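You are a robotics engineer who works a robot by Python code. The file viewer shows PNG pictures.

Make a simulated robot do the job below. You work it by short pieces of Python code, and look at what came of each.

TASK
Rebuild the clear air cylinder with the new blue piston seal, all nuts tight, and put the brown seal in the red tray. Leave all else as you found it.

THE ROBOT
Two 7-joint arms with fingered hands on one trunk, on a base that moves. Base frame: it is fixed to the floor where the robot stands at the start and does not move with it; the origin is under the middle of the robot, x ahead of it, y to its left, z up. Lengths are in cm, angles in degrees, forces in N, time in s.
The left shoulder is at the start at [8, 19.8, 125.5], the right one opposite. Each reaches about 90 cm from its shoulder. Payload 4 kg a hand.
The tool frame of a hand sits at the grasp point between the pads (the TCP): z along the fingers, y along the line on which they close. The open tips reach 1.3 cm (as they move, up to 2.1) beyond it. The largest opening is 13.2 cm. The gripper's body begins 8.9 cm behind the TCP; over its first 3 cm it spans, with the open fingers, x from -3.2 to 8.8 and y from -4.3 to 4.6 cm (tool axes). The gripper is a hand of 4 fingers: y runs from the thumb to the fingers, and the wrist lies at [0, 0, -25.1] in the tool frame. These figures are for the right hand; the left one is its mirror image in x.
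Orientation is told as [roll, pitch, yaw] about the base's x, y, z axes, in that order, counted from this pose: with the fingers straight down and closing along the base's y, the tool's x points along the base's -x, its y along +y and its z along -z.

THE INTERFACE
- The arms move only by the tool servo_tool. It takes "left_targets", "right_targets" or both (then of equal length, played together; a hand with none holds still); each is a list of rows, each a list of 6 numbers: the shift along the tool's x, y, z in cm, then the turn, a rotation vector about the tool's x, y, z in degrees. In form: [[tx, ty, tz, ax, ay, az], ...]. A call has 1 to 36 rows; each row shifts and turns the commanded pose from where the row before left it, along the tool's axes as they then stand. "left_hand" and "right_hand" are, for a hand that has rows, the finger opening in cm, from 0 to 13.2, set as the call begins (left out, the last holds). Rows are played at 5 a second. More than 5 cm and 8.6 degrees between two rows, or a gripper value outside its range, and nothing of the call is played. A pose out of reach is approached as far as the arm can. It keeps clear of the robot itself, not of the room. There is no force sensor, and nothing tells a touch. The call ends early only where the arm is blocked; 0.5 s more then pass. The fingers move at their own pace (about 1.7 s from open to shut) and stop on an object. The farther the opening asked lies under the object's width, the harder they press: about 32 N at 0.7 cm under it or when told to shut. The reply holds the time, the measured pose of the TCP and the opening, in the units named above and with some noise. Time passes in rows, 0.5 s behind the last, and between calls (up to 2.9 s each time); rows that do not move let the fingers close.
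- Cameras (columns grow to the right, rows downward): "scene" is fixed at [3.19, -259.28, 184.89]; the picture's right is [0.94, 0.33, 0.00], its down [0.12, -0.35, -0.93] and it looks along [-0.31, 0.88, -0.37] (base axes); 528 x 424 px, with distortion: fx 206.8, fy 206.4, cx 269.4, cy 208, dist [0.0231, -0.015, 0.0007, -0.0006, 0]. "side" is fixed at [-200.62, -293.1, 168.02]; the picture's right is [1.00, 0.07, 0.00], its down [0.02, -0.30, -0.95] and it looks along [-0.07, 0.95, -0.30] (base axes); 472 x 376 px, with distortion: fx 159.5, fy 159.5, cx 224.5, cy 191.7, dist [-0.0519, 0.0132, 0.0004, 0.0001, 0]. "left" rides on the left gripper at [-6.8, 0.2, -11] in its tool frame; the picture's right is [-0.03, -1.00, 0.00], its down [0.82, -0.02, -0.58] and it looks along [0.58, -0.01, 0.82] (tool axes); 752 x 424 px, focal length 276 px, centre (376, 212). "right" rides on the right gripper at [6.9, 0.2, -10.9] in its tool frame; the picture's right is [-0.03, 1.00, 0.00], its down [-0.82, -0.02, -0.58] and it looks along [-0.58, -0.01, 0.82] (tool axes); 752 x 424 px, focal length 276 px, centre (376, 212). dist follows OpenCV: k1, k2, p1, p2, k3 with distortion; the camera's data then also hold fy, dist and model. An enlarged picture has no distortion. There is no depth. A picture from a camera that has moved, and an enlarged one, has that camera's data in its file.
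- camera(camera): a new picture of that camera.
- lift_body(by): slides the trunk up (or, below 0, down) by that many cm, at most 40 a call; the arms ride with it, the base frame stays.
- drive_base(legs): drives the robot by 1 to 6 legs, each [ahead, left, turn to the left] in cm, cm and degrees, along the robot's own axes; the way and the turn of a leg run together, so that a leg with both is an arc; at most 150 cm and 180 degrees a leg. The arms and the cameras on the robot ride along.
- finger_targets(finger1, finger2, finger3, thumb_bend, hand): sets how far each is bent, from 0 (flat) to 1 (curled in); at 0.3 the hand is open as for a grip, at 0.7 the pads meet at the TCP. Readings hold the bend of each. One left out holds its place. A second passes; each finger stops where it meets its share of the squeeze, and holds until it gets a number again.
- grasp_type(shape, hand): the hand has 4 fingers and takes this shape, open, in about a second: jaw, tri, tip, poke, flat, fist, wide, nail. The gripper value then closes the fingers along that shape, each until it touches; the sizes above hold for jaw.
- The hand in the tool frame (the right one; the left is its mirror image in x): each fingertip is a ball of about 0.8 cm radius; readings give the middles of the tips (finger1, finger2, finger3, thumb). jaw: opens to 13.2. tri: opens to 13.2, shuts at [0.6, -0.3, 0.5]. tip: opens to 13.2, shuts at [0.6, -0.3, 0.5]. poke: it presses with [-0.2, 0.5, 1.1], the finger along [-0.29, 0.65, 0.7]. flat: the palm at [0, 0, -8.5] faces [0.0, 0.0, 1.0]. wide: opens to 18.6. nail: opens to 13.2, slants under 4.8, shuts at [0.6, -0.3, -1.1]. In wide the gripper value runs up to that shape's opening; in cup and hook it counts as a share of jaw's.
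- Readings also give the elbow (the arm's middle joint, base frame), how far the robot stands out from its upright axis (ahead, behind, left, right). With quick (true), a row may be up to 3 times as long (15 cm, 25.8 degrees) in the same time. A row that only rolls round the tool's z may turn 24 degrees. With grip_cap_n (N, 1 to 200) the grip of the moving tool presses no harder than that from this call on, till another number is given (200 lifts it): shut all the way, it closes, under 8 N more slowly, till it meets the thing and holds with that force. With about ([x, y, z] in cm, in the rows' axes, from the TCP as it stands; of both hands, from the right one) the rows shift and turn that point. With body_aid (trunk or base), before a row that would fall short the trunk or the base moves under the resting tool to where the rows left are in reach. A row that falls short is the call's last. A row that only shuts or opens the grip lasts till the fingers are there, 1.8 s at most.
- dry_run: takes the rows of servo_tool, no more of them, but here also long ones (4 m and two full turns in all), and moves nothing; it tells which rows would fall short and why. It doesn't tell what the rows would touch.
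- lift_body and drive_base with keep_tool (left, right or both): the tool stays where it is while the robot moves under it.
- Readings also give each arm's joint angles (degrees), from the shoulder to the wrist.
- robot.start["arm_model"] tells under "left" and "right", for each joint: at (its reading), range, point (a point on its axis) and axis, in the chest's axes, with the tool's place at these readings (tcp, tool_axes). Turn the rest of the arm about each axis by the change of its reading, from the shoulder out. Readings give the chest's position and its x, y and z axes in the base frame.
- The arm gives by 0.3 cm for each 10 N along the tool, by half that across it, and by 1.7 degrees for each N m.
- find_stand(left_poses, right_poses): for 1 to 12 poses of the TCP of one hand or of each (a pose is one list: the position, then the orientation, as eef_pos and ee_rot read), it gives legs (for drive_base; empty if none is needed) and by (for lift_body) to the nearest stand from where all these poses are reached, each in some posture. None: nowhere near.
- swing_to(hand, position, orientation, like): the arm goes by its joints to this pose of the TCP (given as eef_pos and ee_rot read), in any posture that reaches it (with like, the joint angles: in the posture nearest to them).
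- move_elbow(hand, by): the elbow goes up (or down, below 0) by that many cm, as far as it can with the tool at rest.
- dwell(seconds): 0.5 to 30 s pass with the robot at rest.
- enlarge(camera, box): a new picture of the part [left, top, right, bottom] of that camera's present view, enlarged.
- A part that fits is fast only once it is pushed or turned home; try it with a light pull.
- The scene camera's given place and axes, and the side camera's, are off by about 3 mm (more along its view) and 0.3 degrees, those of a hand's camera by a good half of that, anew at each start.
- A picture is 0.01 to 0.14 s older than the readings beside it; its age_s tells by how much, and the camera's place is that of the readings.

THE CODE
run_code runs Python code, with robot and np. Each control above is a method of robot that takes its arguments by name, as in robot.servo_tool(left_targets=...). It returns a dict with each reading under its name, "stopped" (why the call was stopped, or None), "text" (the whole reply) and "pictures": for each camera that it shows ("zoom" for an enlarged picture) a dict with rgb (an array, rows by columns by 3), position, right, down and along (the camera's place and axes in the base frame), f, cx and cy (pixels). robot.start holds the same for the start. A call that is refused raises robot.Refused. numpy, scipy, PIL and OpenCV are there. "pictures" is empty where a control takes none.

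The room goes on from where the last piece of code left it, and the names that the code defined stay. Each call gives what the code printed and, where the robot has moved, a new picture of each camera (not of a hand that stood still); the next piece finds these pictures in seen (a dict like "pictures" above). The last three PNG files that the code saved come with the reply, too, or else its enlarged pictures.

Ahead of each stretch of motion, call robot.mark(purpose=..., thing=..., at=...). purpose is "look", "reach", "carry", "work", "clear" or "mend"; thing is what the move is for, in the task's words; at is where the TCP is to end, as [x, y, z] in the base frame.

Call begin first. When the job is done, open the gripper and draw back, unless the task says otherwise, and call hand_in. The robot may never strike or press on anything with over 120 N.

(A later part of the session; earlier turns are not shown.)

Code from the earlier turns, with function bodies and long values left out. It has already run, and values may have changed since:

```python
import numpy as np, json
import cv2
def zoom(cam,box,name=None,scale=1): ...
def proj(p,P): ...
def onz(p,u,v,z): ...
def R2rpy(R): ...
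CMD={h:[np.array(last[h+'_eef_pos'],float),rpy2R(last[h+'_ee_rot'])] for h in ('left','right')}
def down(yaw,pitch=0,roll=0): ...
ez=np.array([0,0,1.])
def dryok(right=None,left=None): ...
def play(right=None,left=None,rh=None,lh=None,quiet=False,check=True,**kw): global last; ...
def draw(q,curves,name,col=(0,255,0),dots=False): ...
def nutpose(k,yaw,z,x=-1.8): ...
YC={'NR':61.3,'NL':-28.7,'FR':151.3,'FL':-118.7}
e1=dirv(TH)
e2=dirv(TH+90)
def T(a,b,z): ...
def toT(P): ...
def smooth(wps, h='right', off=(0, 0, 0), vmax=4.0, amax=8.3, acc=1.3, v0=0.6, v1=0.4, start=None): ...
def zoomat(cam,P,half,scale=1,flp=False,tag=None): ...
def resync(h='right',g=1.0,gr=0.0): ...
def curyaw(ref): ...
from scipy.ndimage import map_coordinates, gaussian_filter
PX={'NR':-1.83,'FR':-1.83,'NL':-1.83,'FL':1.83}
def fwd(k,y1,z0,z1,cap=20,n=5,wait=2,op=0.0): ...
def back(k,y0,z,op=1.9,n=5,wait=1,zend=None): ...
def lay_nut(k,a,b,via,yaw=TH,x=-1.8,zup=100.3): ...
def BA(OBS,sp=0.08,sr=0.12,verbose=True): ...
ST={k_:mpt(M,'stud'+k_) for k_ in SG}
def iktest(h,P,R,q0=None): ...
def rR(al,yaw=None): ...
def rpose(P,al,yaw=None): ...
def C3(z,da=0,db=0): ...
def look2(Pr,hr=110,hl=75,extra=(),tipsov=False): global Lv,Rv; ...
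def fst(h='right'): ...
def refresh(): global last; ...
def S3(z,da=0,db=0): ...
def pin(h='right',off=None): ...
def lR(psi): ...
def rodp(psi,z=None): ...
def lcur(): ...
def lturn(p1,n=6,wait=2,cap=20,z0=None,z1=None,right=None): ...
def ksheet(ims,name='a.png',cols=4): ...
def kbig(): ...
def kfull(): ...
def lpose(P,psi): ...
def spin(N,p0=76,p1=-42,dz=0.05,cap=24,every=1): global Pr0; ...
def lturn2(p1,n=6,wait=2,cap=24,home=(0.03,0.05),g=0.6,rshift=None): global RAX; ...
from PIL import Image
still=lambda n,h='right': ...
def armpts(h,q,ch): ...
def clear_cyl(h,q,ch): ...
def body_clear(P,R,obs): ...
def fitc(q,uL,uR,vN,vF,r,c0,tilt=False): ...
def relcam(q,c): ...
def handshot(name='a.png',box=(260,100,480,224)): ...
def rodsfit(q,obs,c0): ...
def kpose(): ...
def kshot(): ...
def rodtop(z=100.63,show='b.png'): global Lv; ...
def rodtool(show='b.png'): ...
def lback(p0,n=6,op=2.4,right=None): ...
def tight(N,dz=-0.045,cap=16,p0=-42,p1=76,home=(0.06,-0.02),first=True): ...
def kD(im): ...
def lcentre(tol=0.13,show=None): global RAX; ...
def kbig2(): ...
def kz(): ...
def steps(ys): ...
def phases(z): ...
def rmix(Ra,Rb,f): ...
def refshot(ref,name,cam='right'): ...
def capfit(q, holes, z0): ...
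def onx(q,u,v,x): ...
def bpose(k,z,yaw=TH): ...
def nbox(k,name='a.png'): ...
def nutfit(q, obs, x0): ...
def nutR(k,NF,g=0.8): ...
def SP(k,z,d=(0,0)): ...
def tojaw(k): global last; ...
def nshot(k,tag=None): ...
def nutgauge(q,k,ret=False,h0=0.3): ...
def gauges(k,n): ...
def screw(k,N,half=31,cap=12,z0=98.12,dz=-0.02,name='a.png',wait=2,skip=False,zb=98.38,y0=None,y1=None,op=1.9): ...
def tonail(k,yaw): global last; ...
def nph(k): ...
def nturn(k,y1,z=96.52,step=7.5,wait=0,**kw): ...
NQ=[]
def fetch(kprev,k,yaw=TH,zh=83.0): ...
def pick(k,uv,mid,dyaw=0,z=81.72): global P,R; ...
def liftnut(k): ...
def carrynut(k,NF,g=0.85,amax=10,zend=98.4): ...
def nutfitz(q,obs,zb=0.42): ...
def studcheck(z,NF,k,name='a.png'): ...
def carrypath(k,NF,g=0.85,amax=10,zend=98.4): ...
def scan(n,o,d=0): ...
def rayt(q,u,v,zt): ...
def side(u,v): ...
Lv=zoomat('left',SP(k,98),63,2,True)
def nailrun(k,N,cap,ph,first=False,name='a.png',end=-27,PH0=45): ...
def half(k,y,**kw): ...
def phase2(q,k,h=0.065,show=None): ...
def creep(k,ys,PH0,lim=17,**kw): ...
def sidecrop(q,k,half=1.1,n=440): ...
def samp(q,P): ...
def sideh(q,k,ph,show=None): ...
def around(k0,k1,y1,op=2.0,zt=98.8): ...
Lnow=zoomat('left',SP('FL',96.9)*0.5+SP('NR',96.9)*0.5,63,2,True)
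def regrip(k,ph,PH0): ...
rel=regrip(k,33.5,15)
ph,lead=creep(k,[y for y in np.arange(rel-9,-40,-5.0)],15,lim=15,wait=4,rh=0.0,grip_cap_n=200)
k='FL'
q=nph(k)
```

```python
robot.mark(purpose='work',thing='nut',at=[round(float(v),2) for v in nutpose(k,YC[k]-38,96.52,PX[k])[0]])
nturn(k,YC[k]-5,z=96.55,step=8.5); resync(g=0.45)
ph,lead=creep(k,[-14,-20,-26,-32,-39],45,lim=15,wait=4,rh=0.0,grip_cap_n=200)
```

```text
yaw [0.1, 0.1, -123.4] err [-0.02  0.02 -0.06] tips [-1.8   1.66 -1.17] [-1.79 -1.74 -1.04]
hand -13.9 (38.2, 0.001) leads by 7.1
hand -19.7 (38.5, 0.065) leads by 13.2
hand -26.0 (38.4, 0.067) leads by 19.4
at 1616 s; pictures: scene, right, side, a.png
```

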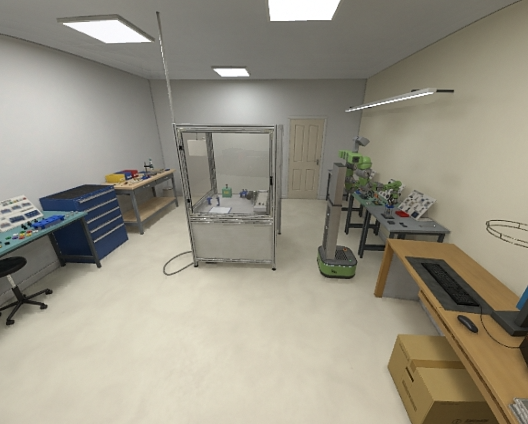

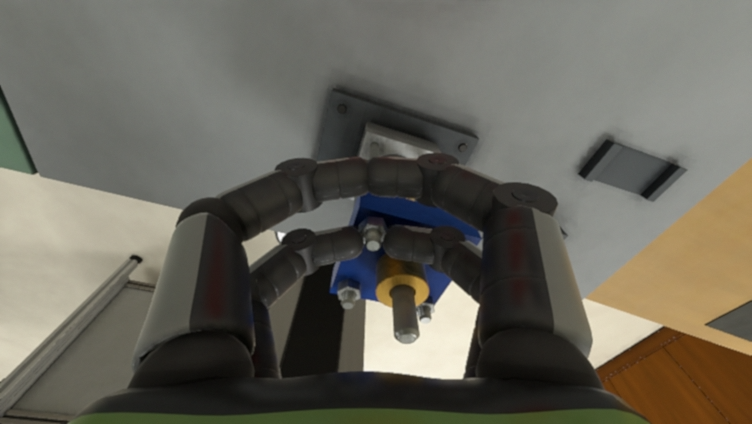

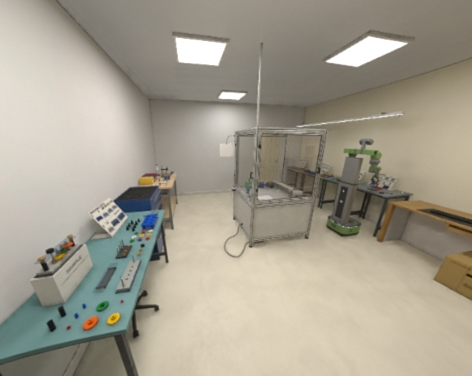

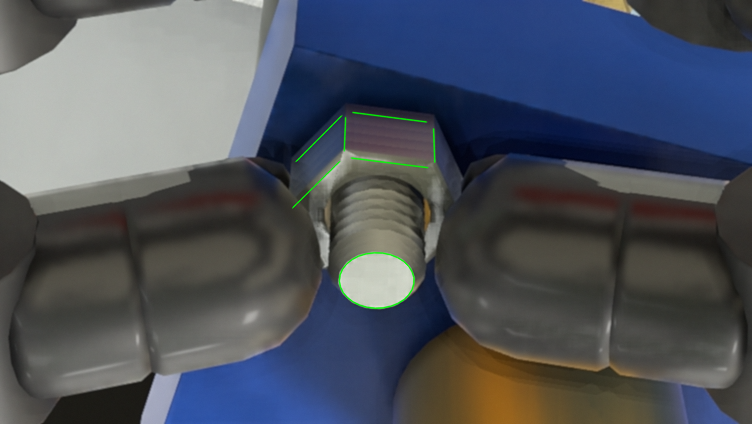

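```python
Pc,Rc=CMD['right']; RN=down(106.3); Pe=T(9,22,112)
robot.mark(purpose='clear',thing='air cylinder',at=[round(float(v),2) for v in Pe])
ps=[(Pc,Rc)]+[(Pc+ez*h,Rc) for h in (0.4,1.6,3.5,6.0)]
play(right=ps,rh=1.8,quiet=True)
pr=smooth([(Pc+ez*9.5-e2*1.5,rmix(Rc,RN,.12)),(Pe,RN)],amax=12,v0=2.0)
print([tuple(toT(P).round(1).tolist()) for P,R in pr])
play(right=pr,rh=12.0,quick=True,quiet=True); fst()
F1=zoomat('right',SP('FL',96.6)*0.5+SP('NR',96.6)*0.5,80,2,True); draw(F1,[],'a.png')
F2=zoomat('left',SP('FL',91)*0.5+SP('NR',91)*0.5,140,2,True); draw(F2,[],'b.png')
sc=zoom('scene',[372,185,460,255],'c.png',2)
```

```text
[(16.9, 36.8, 104.8), (16.7, 35.5, 106.6), (16.2, 34.1, 107.9), (15.6, 32.5, 109.0), (14.9, 30.9, 109.9), (14.1, 29.2, 110.7), (13.1, 27.5, 111.3), (11.9, 25.7, 111.7), (10.9, 24.3, 111.9), (10.0, 23.2, 112.0), (9.3, 22.4, 112.0), (9.0, 22.0, 112.0)]
DRY: right hand would fall short: row 12 (row 12: joint 3, 6 at its end (1 is at the shoulder); short by 0.4 cm and 1.0 degrees; no clear posture reaches the last pose from here; it does with the base -7.1 cm ahead and 7.1 to the left; it does with the tool turned by [4.0, -14.0, 0.0] degrees about the base axes; with body_aid the robot looks for a place from which the rows are in reach)
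right fingertips at the last pose, as now bent (base frame): [[61.3, -7.6, 113.0], [60.3, -4.1, 113.0], [63.5, -3.2, 113.0], [64.5, -6.6, 113.0]]
Traceback (most recent call last):
  File "code350", line 7, in <module>
    play(right=pr,rh=12.0,quick=True,quiet=True); fst()
    ~~~~^^^^^^^^^^^^^^^^^^^^^^^^^^^^^^^^^^^^^^^^
  File "code15", line 19, in play
    if check and not dryok(**{h:p[i:i+36] for h,p in tr.items()}): raise Halt('dry run')
                                                                   ^^^^^^^^^^^^^^^^^^^^^
Halt: dry run
at 1618 s; pictures: scene, right, side
```

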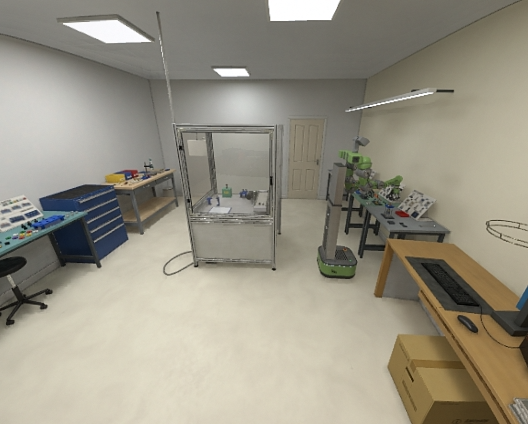

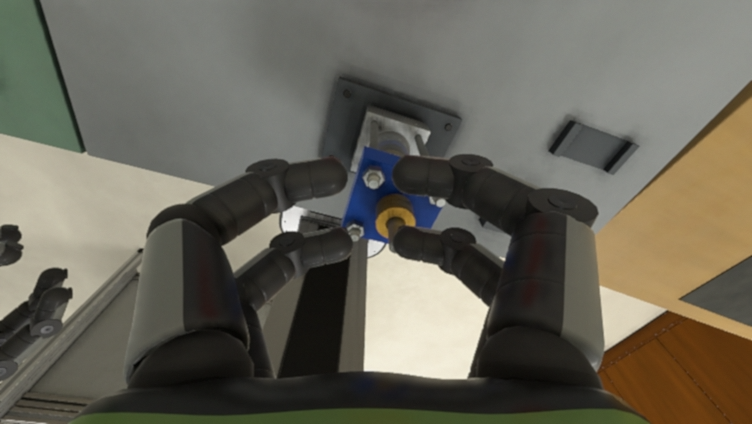

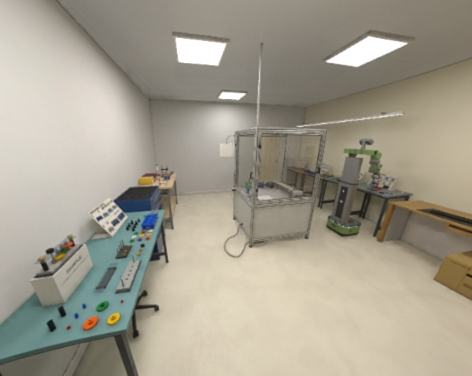

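```python
Pc,Rc=CMD['right']; Pe=T(11.5,21,107.5)
robot.mark(purpose='clear',thing='air cylinder',at=[round(float(v),2) for v in Pe])
pr=smooth([(Pc+ez*3.2-e2*1.5,rmix(Rc,RN,.1)),(Pe,RN)],amax=12,v0=1.0)
print([tuple(toT(P).round(1).tolist()) for P,R in pr])
play(right=pr,rh=12.0,quick=True,quiet=True); fst()
F1=zoomat('right',SP('FL',96.6)*0.5+SP('NR',96.6)*0.5,80,2,True); draw(F1,[],'a.png')
F2=zoomat('left',SP('FL',91)*0.5+SP('NR',91)*0.5,140,2,True); draw(F2,[],'b.png')
sc=zoom('scene',[372,185,460,255],'c.png',2)
```

```text
[(16.9, 37.2, 103.9), (16.8, 36.1, 105.7), (16.4, 34.6, 106.2), (15.9, 33.0, 106.6), (15.4, 31.4, 106.9), (14.9, 29.7, 107.1), (14.3, 28.0, 107.3), (13.7, 26.2, 107.4), (13.0, 24.6, 107.4), (12.4, 23.2, 107.5), (12.0, 22.1, 107.5), (11.7, 21.4, 107.5), (11.5, 21.0, 107.5)]
open 11.9 bend [0.34, 0.34, 0.34, 0.34] tips [[1.83, 6.82, 0.46], [-1.86, 6.78, 0.49], [-1.8, -6.73, 0.48], [1.79, -6.77, 0.53]]
right t 1621.1 pos [ 65.12  -5.72 107.35] rot [0.0, -0.2, 106.4] open 11.9 err [-0.02 -0.1  -0.15] [0.19 0.06 0.1 ] q [-8.9, -3.7, 75.9, 45.0, 109.7, 159.9, -62.0]
at 1621 s; pictures: scene, right, side, a.png, b.png, c.png
```

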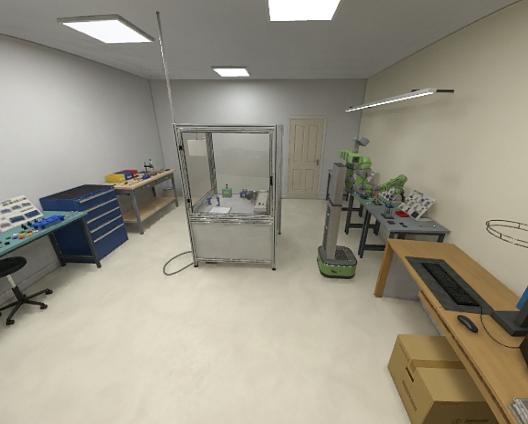

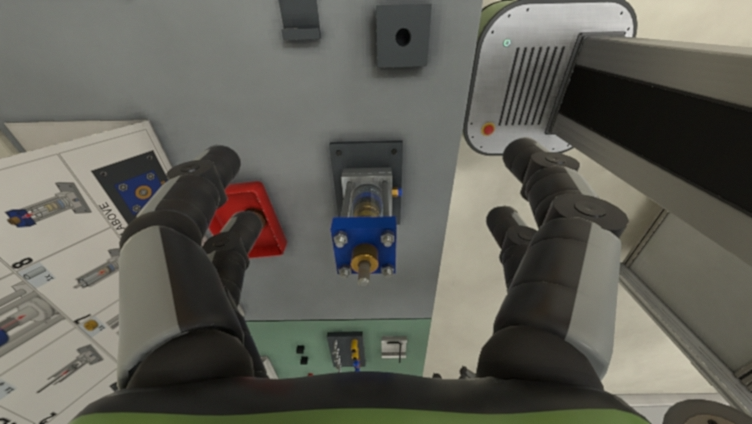

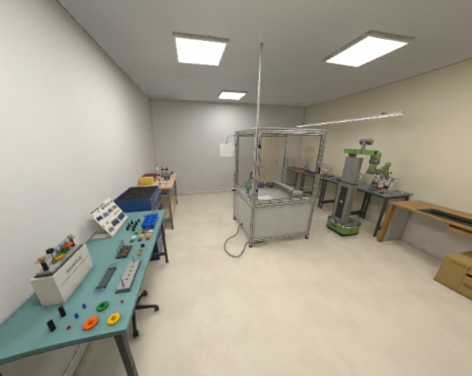

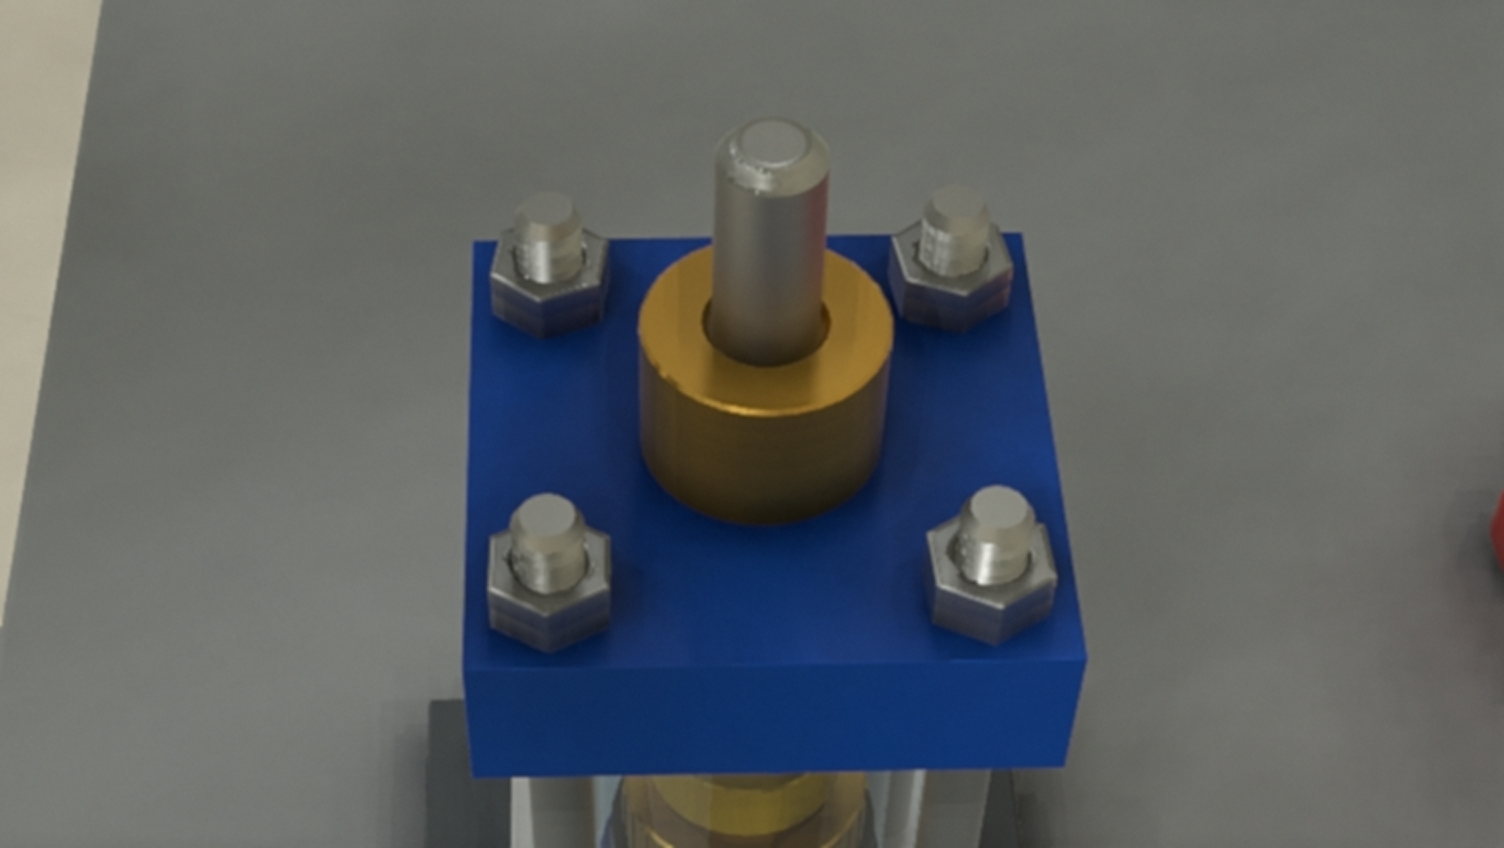

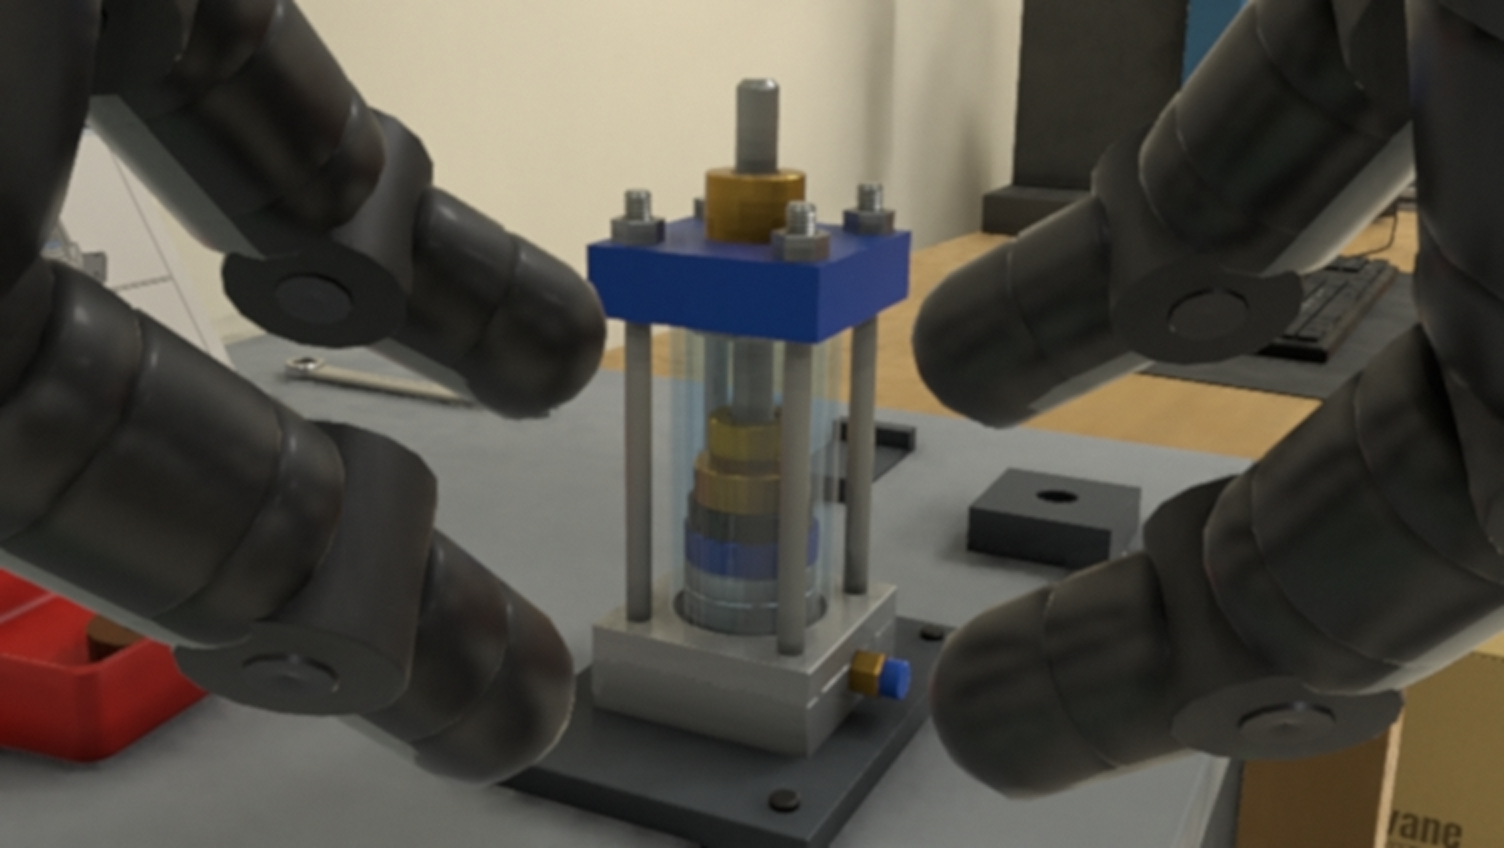

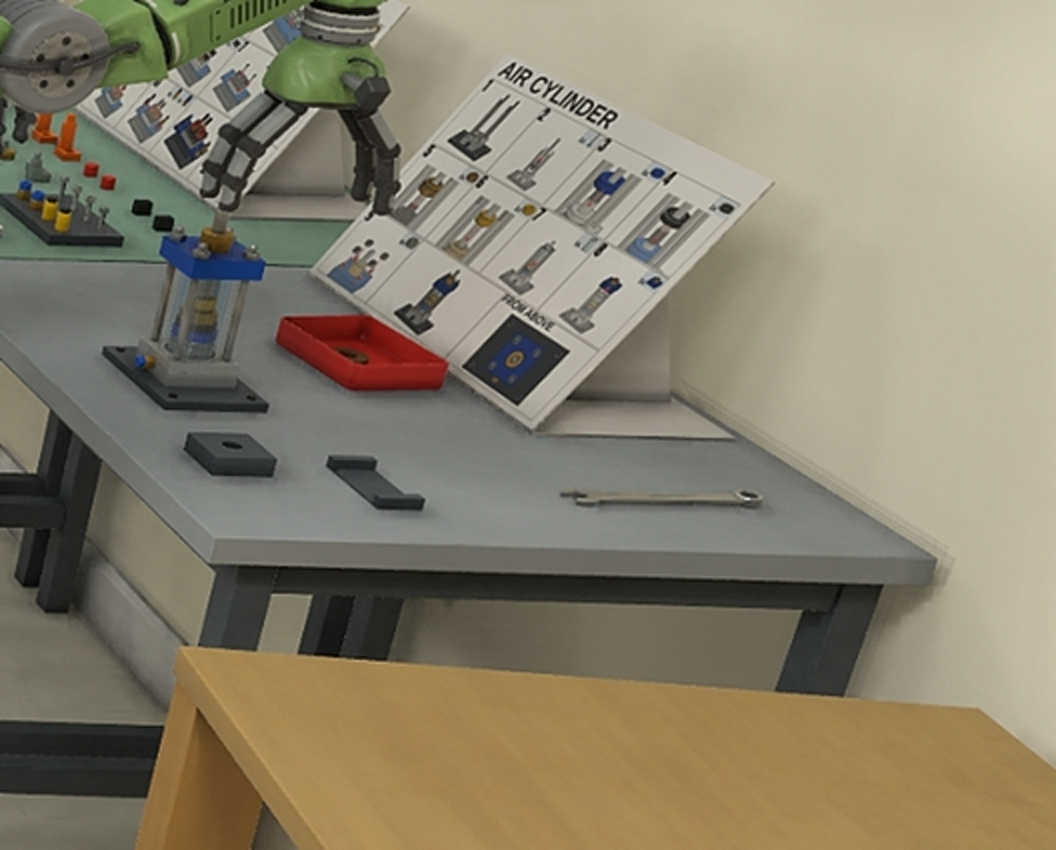

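```python
F1=zoomat('right',SP('FL',96.9)*0.5+SP('NR',96.9)*0.5,63,2)
def topphase(q,k,pts):
    # pts: near top vertices picked in q
    V=np.array([onz(q,u,v,96.99) for u,v in pts]); return V
out=[]
for kk in ('NL','NR','FR','FL'):
    q=zoomat('right',SP(kk,97.1),63); g=phase2(q,kk,show='tmp.png'); print(kk,g,nutgauge(q,kk)[:2])
    u,v=proj(q,SP(kk,97.0))[0].astype(int); im=np.array(Image.open('tmp.png'))[v-70:v+70,u-70:u+70]; out.append(cv2.resize(im,None,fx=2.6,fy=2.6,interpolation=cv2.INTER_CUBIC))
Image.fromarray(np.hstack(out)).save('a.png')
print('NL when tightened',[phase2(NQ[i],'NL') for i in (4,5,6)])
```

```text
NL (22.7, 0.015) (0.042, 8.26)
NR (29.6, 0.01) (0.056, 26.471)
FR (33.3, 0.057) (0.048, 36.265)
FL (44.5, -0.0) (0.037, 44.944)
NL when tightened [(4.1, 0.04), (13.9, 0.029), (13.9, -0.003)]
at 1621 s; pictures: tmp.png, a.png
```

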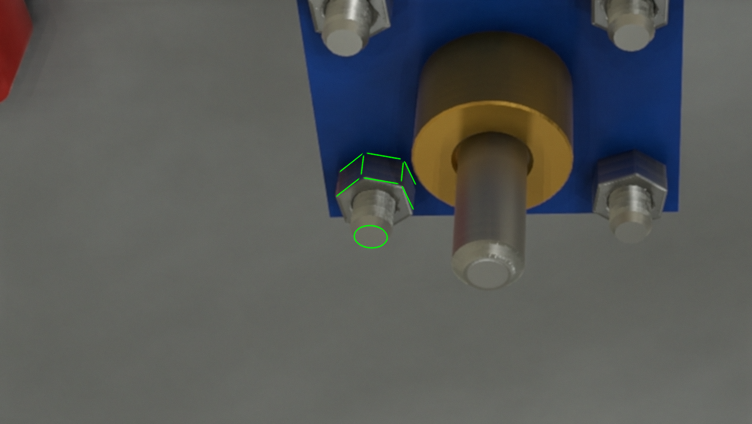

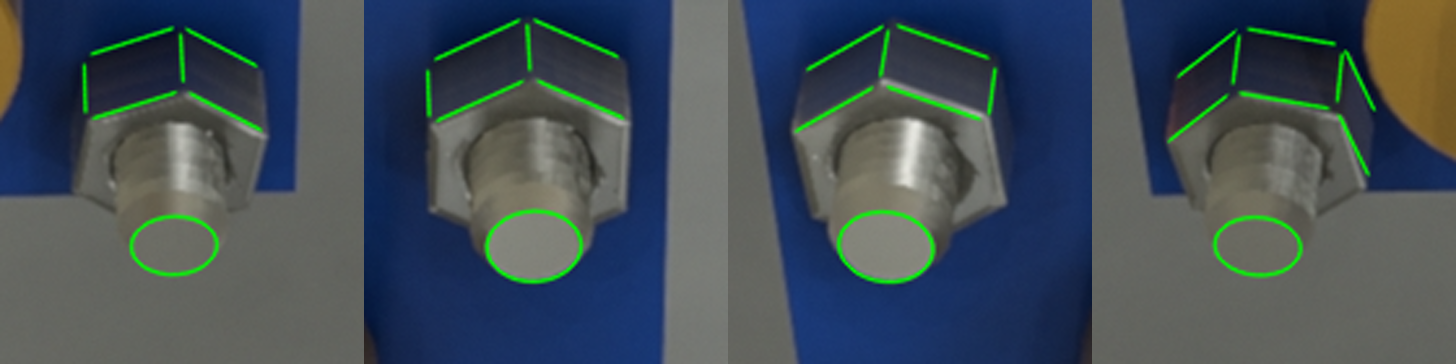

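```python
Lf=zoomat('left',SP('FL',96.9)*0.5+SP('NR',96.9)*0.5,63,2,True)
def sidephase(q,k):
    c=ST[k][:2]; cd=np.arctan2(*(q['position'][:2]-c)[::-1]); f=np.array([np.cos(cd),np.sin(cd)]); t=np.array([-f[1],f[0]])
    ls=np.arange(-1.15,1.15,0.005); pr=0
    for zz in np.arange(96.52,96.72,0.02): pr=pr+samp(q,np.c_[c[None]+ls[:,None]*t+0.4*f,np.full(len(ls),zz)])
    g=np.sqrt(gaussian_filter(np.linalg.norm(np.gradient(pr,axis=0),axis=1),2)); best=[]
    for p_ in np.arange(0,60,.5):
        an=np.array([(np.radians(p_+16.3+60*i)-cd+np.pi)%(2*np.pi)-np.pi for i in range(6)]); x=0.7506*np.sin(an)
        e=sorted(set(list(x[np.abs(an)<np.pi/2])+[x.min(),x.max()]))
        for dl in np.arange(-.3,.3,.005): best.append((np.interp(np.array(e)+dl,ls,g).mean(),p_,dl))
    return max(best)[1]
rows=[]
for nm,q in (('t1448',Lv),('t1589',Lnow),('now',Lf)):
    print(nm,{kk:sidephase(q,kk) for kk in ('FL','NL','NR')})
    rows.append(np.hstack([sidecrop(q,kk,n=300) for kk in ('FL','NL','NR')]))
Image.fromarray(np.vstack(rows)).save('a.png')
```

```text
t1448 {'FL': np.float64(0.0), 'NL': np.float64(12.5), 'NR': np.float64(50.5)}
t1589 {'FL': np.float64(0.0), 'NL': np.float64(22.5), 'NR': np.float64(51.0)}
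now {'FL': np.float64(39.5), 'NL': np.float64(22.5), 'NR': np.float64(30.5)}
at 1621 s; pictures: a.png
```

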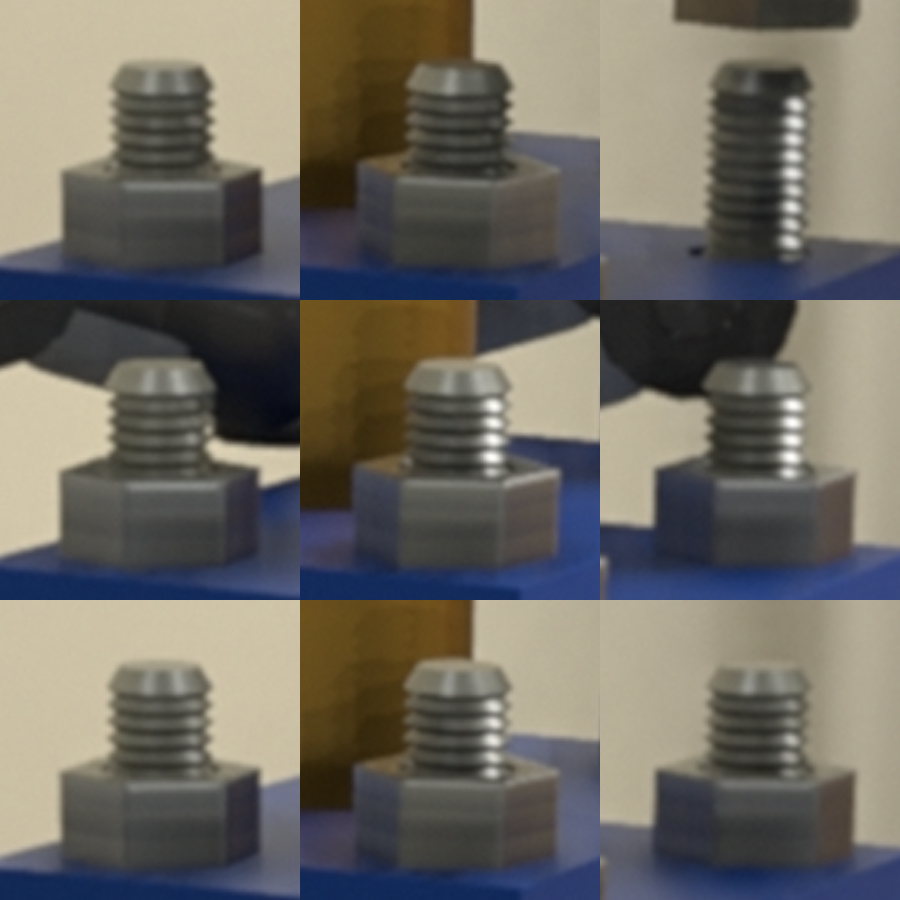

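```python
k='NL'; Pc,Rc=CMD['right']; ye=YC[k]+9; RN=down(ye); off=[PX[k],0,0]
Rf=lambda f:down(106.3+(ye-106.3)*f)
pr=smooth([(T(10,31,105.5),Rf(.62)),(SP(k,102.3,(-0.3,-0.3)),Rf(.96)),(SP(k,99),RN),(SP(k,96.55),RN)],off=off,amax=12,vmax=3.6,v1=0.25)
print([(tuple(toT(P+R@np.array(off)).round(1).tolist()),round(R2rpy(R)[2])) for P,R in pr])
robot.mark(purpose='mend',thing='nut',at=[round(float(v),2) for v in nutpose(k,ye,96.55,PX[k])[0]])
play(right=pr,rh=1.9,quick=True,quiet=True); fst()
q=nph(k); print(phase2(q,k,show='a.png'))
```

```text
[((11.4, 23.2, 107.5), 102), ((11.1, 23.9, 107.4), 94), ((10.9, 25.0, 107.3), 83), ((10.6, 26.2, 107.0), 71), ((10.4, 27.4, 106.6), 59), ((10.2, 28.7, 106.2), 48), ((10.1, 30.1, 105.8), 36), ((10.0, 31.5, 105.3), 24), ((9.9, 33.3, 104.8), 12), ((9.9, 35.2, 104.0), 1), ((10.0, 36.6, 102.8), -11), ((10.2, 37.0, 100.7), -17), ((10.3, 37.1, 98.6), -20), ((10.3, 37.1, 97.2), -20), ((10.3, 37.1, 96.6), -20)]
open 1.89 bend [0.7, 0.7, 0.7, 0.54] tips [[1.78, 1.85, -1.04], [-1.8, 1.75, -1.1], [-1.85, -1.69, -1.05], [1.83, -1.78, -1.02]]
right t 1624.4 pos [57.71 10.06 96.45] rot [-0.1, 0.0, -19.7] open 1.89 err [-0.05 -0.06 -0.1 ] [-0.09  0.03 -0.  ] q [-30.2, 8.5, 43.2, 55.6, 128.2, 136.9, 104.3]
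(20.6, 0.02)
at 1624 s; pictures: scene, right, side, a.png
```

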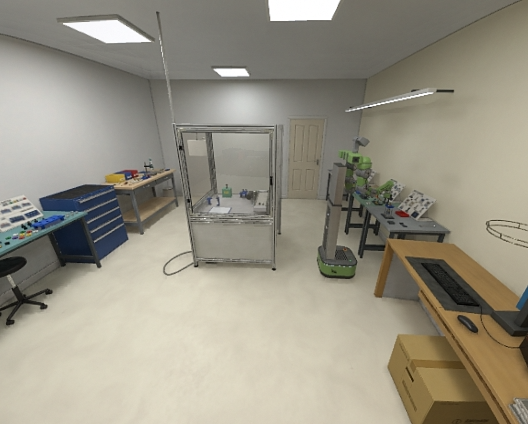

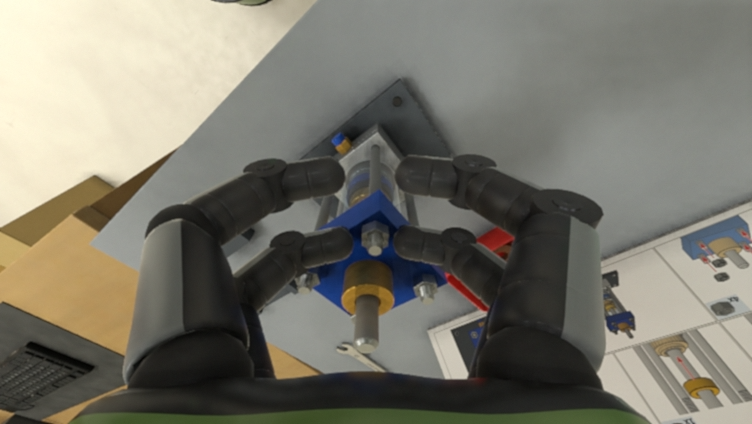

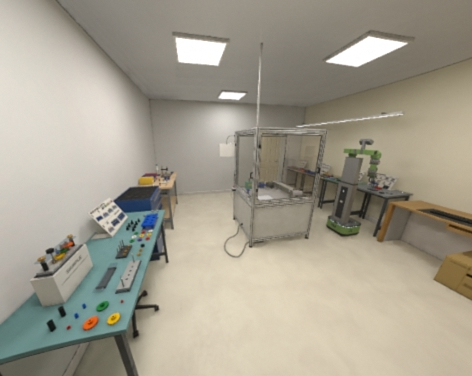

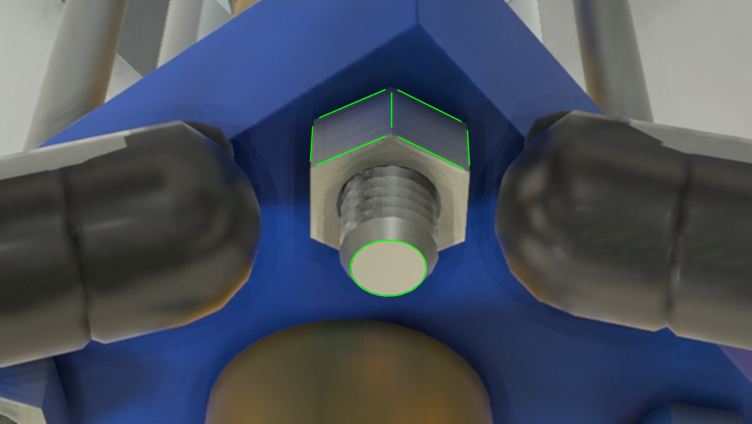

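```python
robot.mark(purpose='work',thing='nut',at=[round(float(v),2) for v in nutpose(k,YC[k]-18,96.52,PX[k])[0]])
ph,lead=creep(k,[-3,-9,-14,-19,-25],15,lim=14,wait=4,rh=0.0,grip_cap_n=200)
```

```text
hand -2.6 (13.9, -0.012) leads by 1.5
hand -8.8 (14.6, -0.003) leads by 8.4
hand -13.5 (14.1, 0.027) leads by 12.6
hand -18.4 (14.2, 0.044) leads by 17.6
at 1630 s; pictures: scene, right, side, a.png
```

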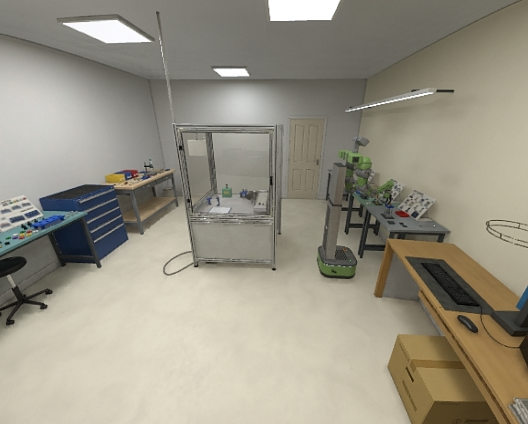

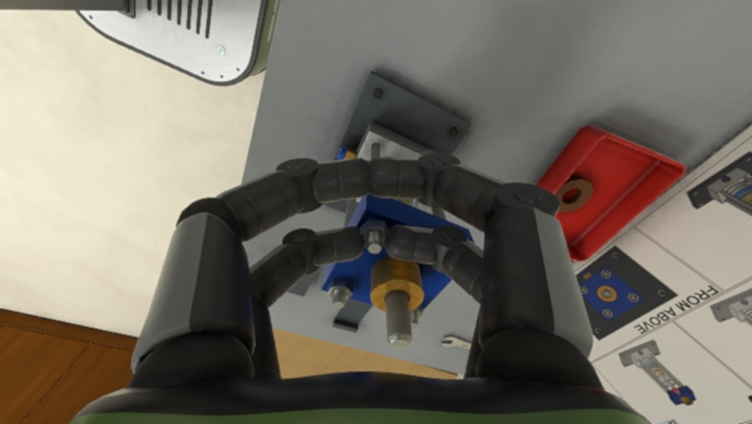

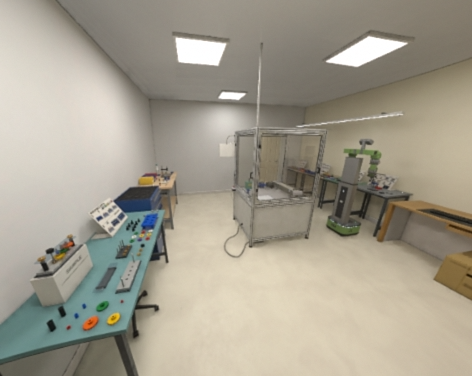

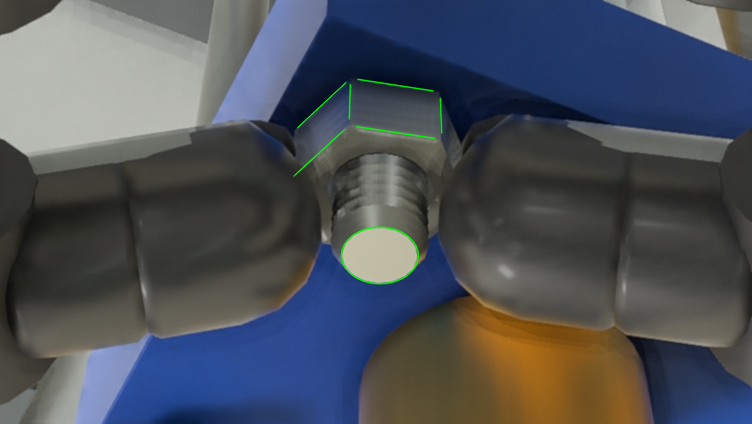

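```python
Pc,Rc=CMD['right']; RN=down(10); Pe=T(-1,32,104.5)
robot.mark(purpose='clear',thing='air cylinder',at=[round(float(v),2) for v in Pe])
p1=[(Pc,Rc)]+[(Pc+ez*h,Rc) for h in (0.4,1.6,3.4,5.4)]
p2=smooth([(Pc+ez*7.3-e1*2,rmix(Rc,RN,.15)),(Pe,RN)],amax=8,v0=1.2,start=p1[-1])
assert dryok(right=p1+p2)
play(right=p1,rh=1.8,quiet=True,check=False)
play(right=p2,rh=12.0,quiet=True,check=False); fst()
F1=zoomat('right',SP('FL',96.6)*0.5+SP('NR',96.6)*0.5,80,2,True); draw(F1,[],'b.png')
print({kk:phase2(zoomat('right',SP(kk,97.1),63),kk)[0] for kk in ('NL','NR','FR','FL')})
Lg=zoomat('left',SP('FL',96.9)*0.5+SP('NR',96.9)*0.5,63,2,True)
print({kk:sidephase(Lg,kk) for kk in ('FL','NL','NR')})
for kk,p_ in (('FL',39),('NL',14),('NR',29)): print(kk,round(float(sideh(Lg,kk,p_)['ridge_minus_bottom']%0.125+0.875),3))
Image.fromarray(np.vstack([np.hstack([sidecrop(q,kk,n=300) for kk in ('FL','NL','NR')]) for q in (Lf,Lg)])).save('a.png')
sc=zoom('scene',[372,185,460,255],'c.png',2)
```

```text
open 11.91 bend [0.33, 0.34, 0.34, 0.34] tips [[1.83, 6.85, 0.53], [-1.77, 6.74, 0.5], [-1.79, -6.82, 0.51], [1.81, -6.79, 0.52]]
right t 1634.4 pos [ 50.1    1.49 104.49] rot [0.2, 0.0, 10.0] open 11.91 err [ 0.04  0.06 -0.01] [ 0.2   0.03 -0.  ] q [-29.3, -31.9, 89.6, 57.0, 116.4, 152.2, 61.7]
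{'NL': 14.1, 'NR': 28.4, 'FR': 34.9, 'FL': 38.7}
{'FL': np.float64(39.0), 'NL': np.float64(13.5), 'NR': np.float64(34.0)}
FL 0.882
NL 0.895
NR 0.896
at 1634 s; pictures: scene, right, side, b.png, a.png, c.png
```

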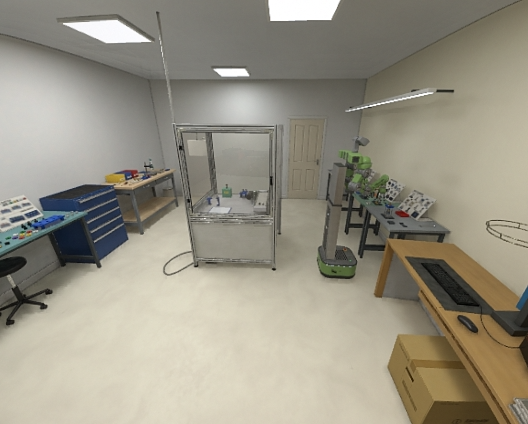

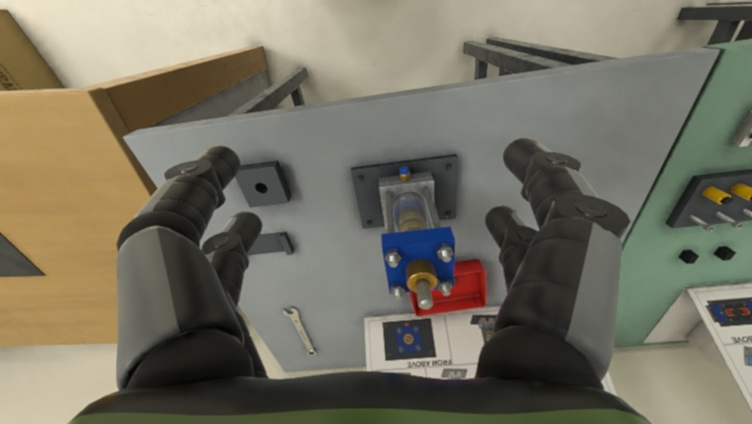

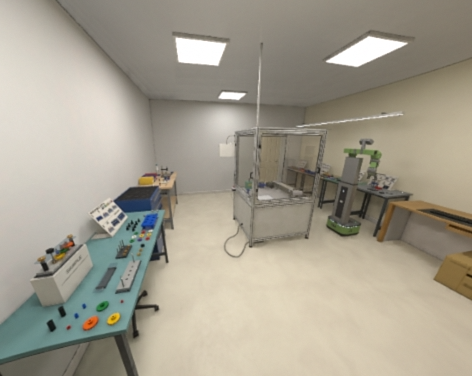

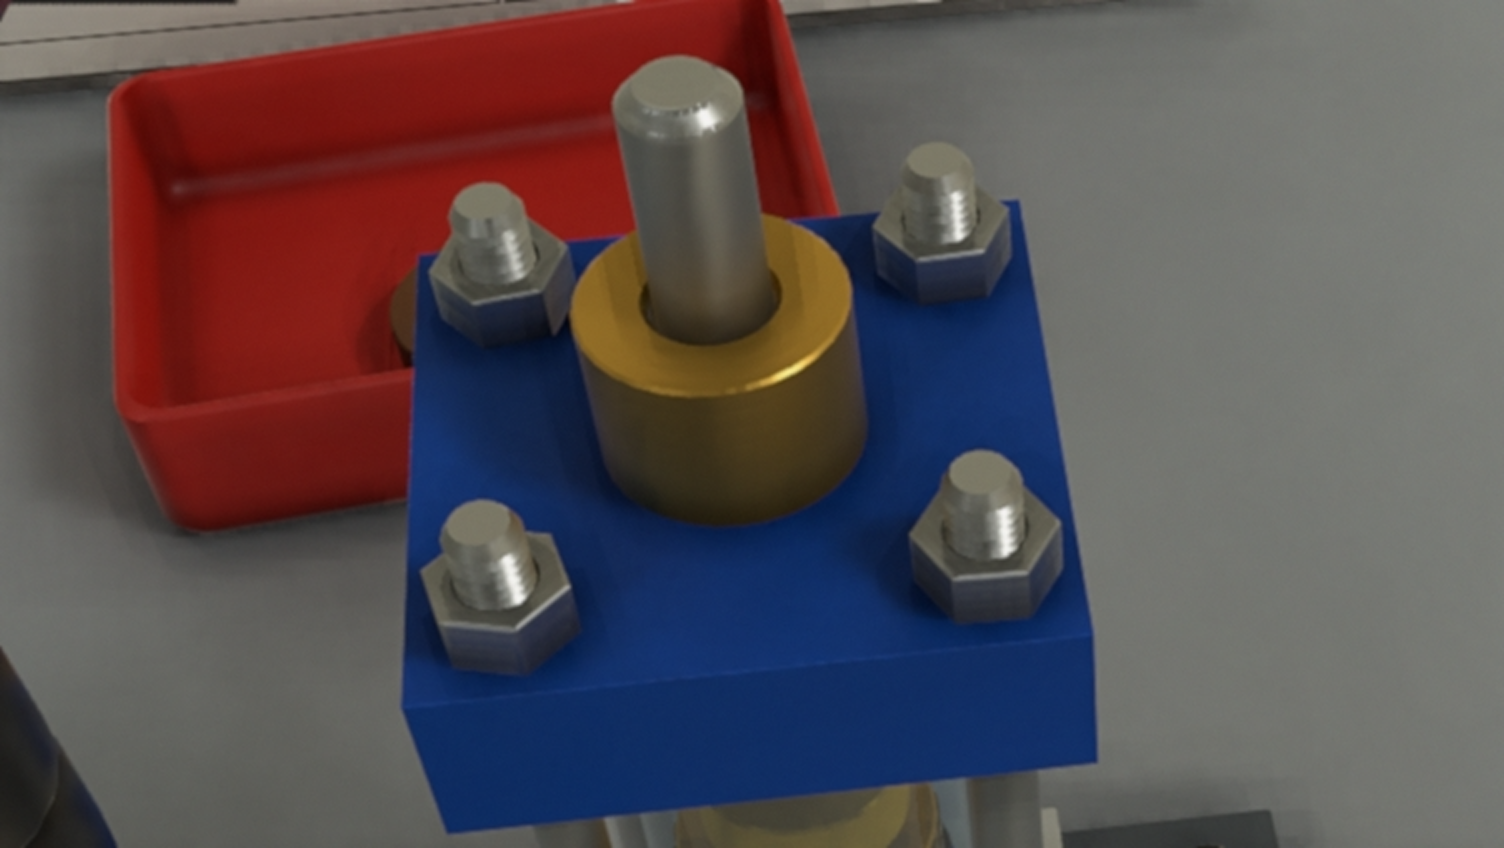

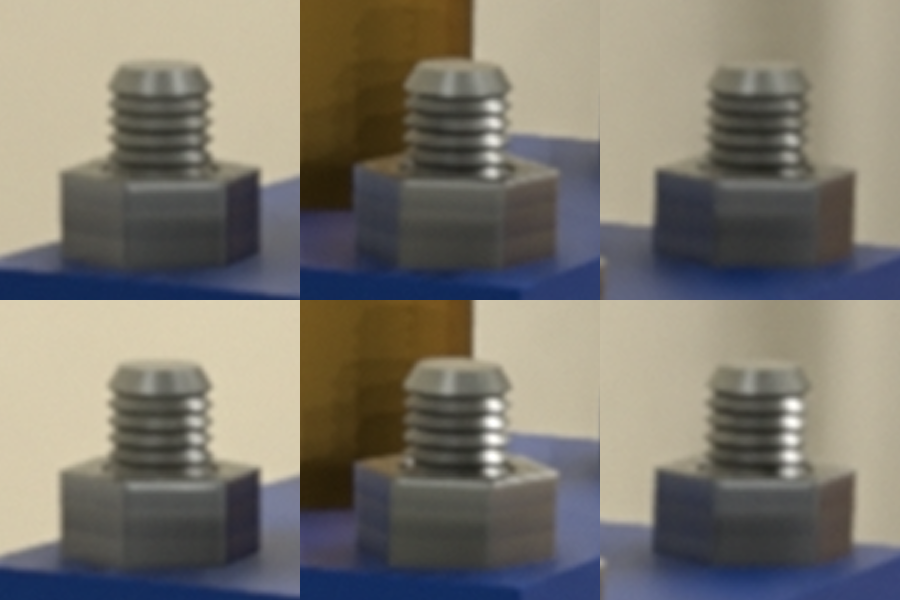

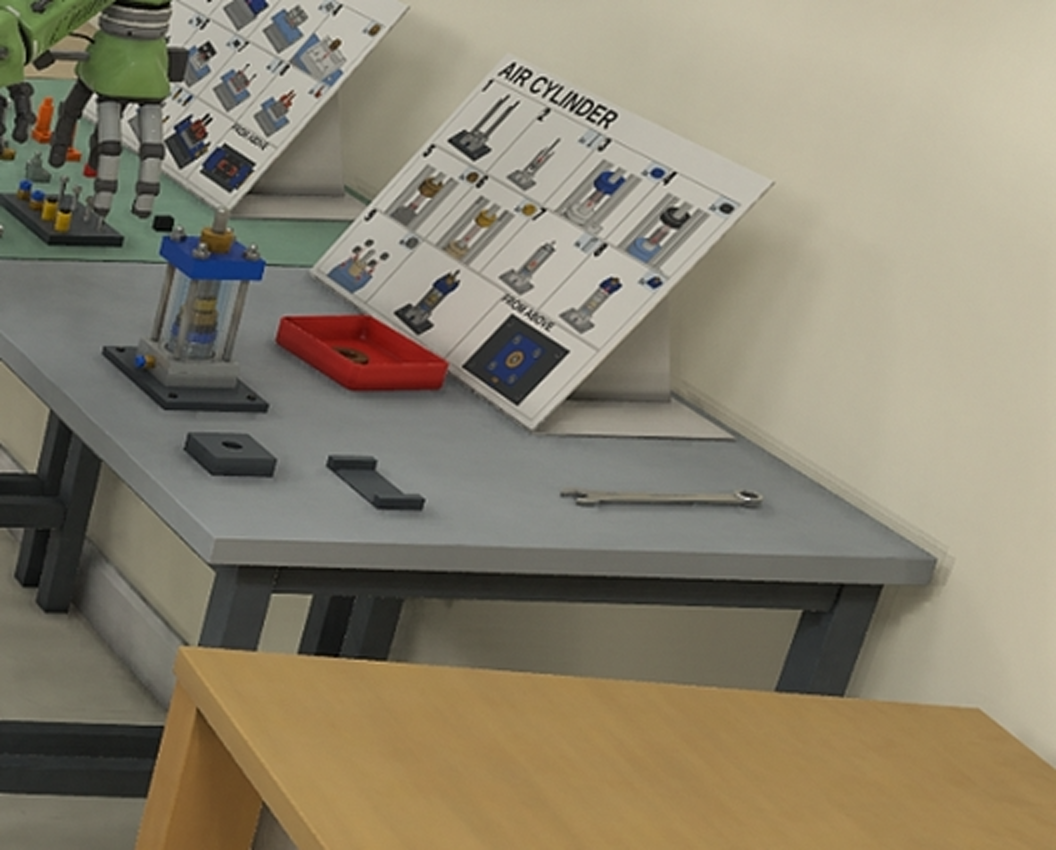

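Request:
hand_in()

```text
Handed in.
```

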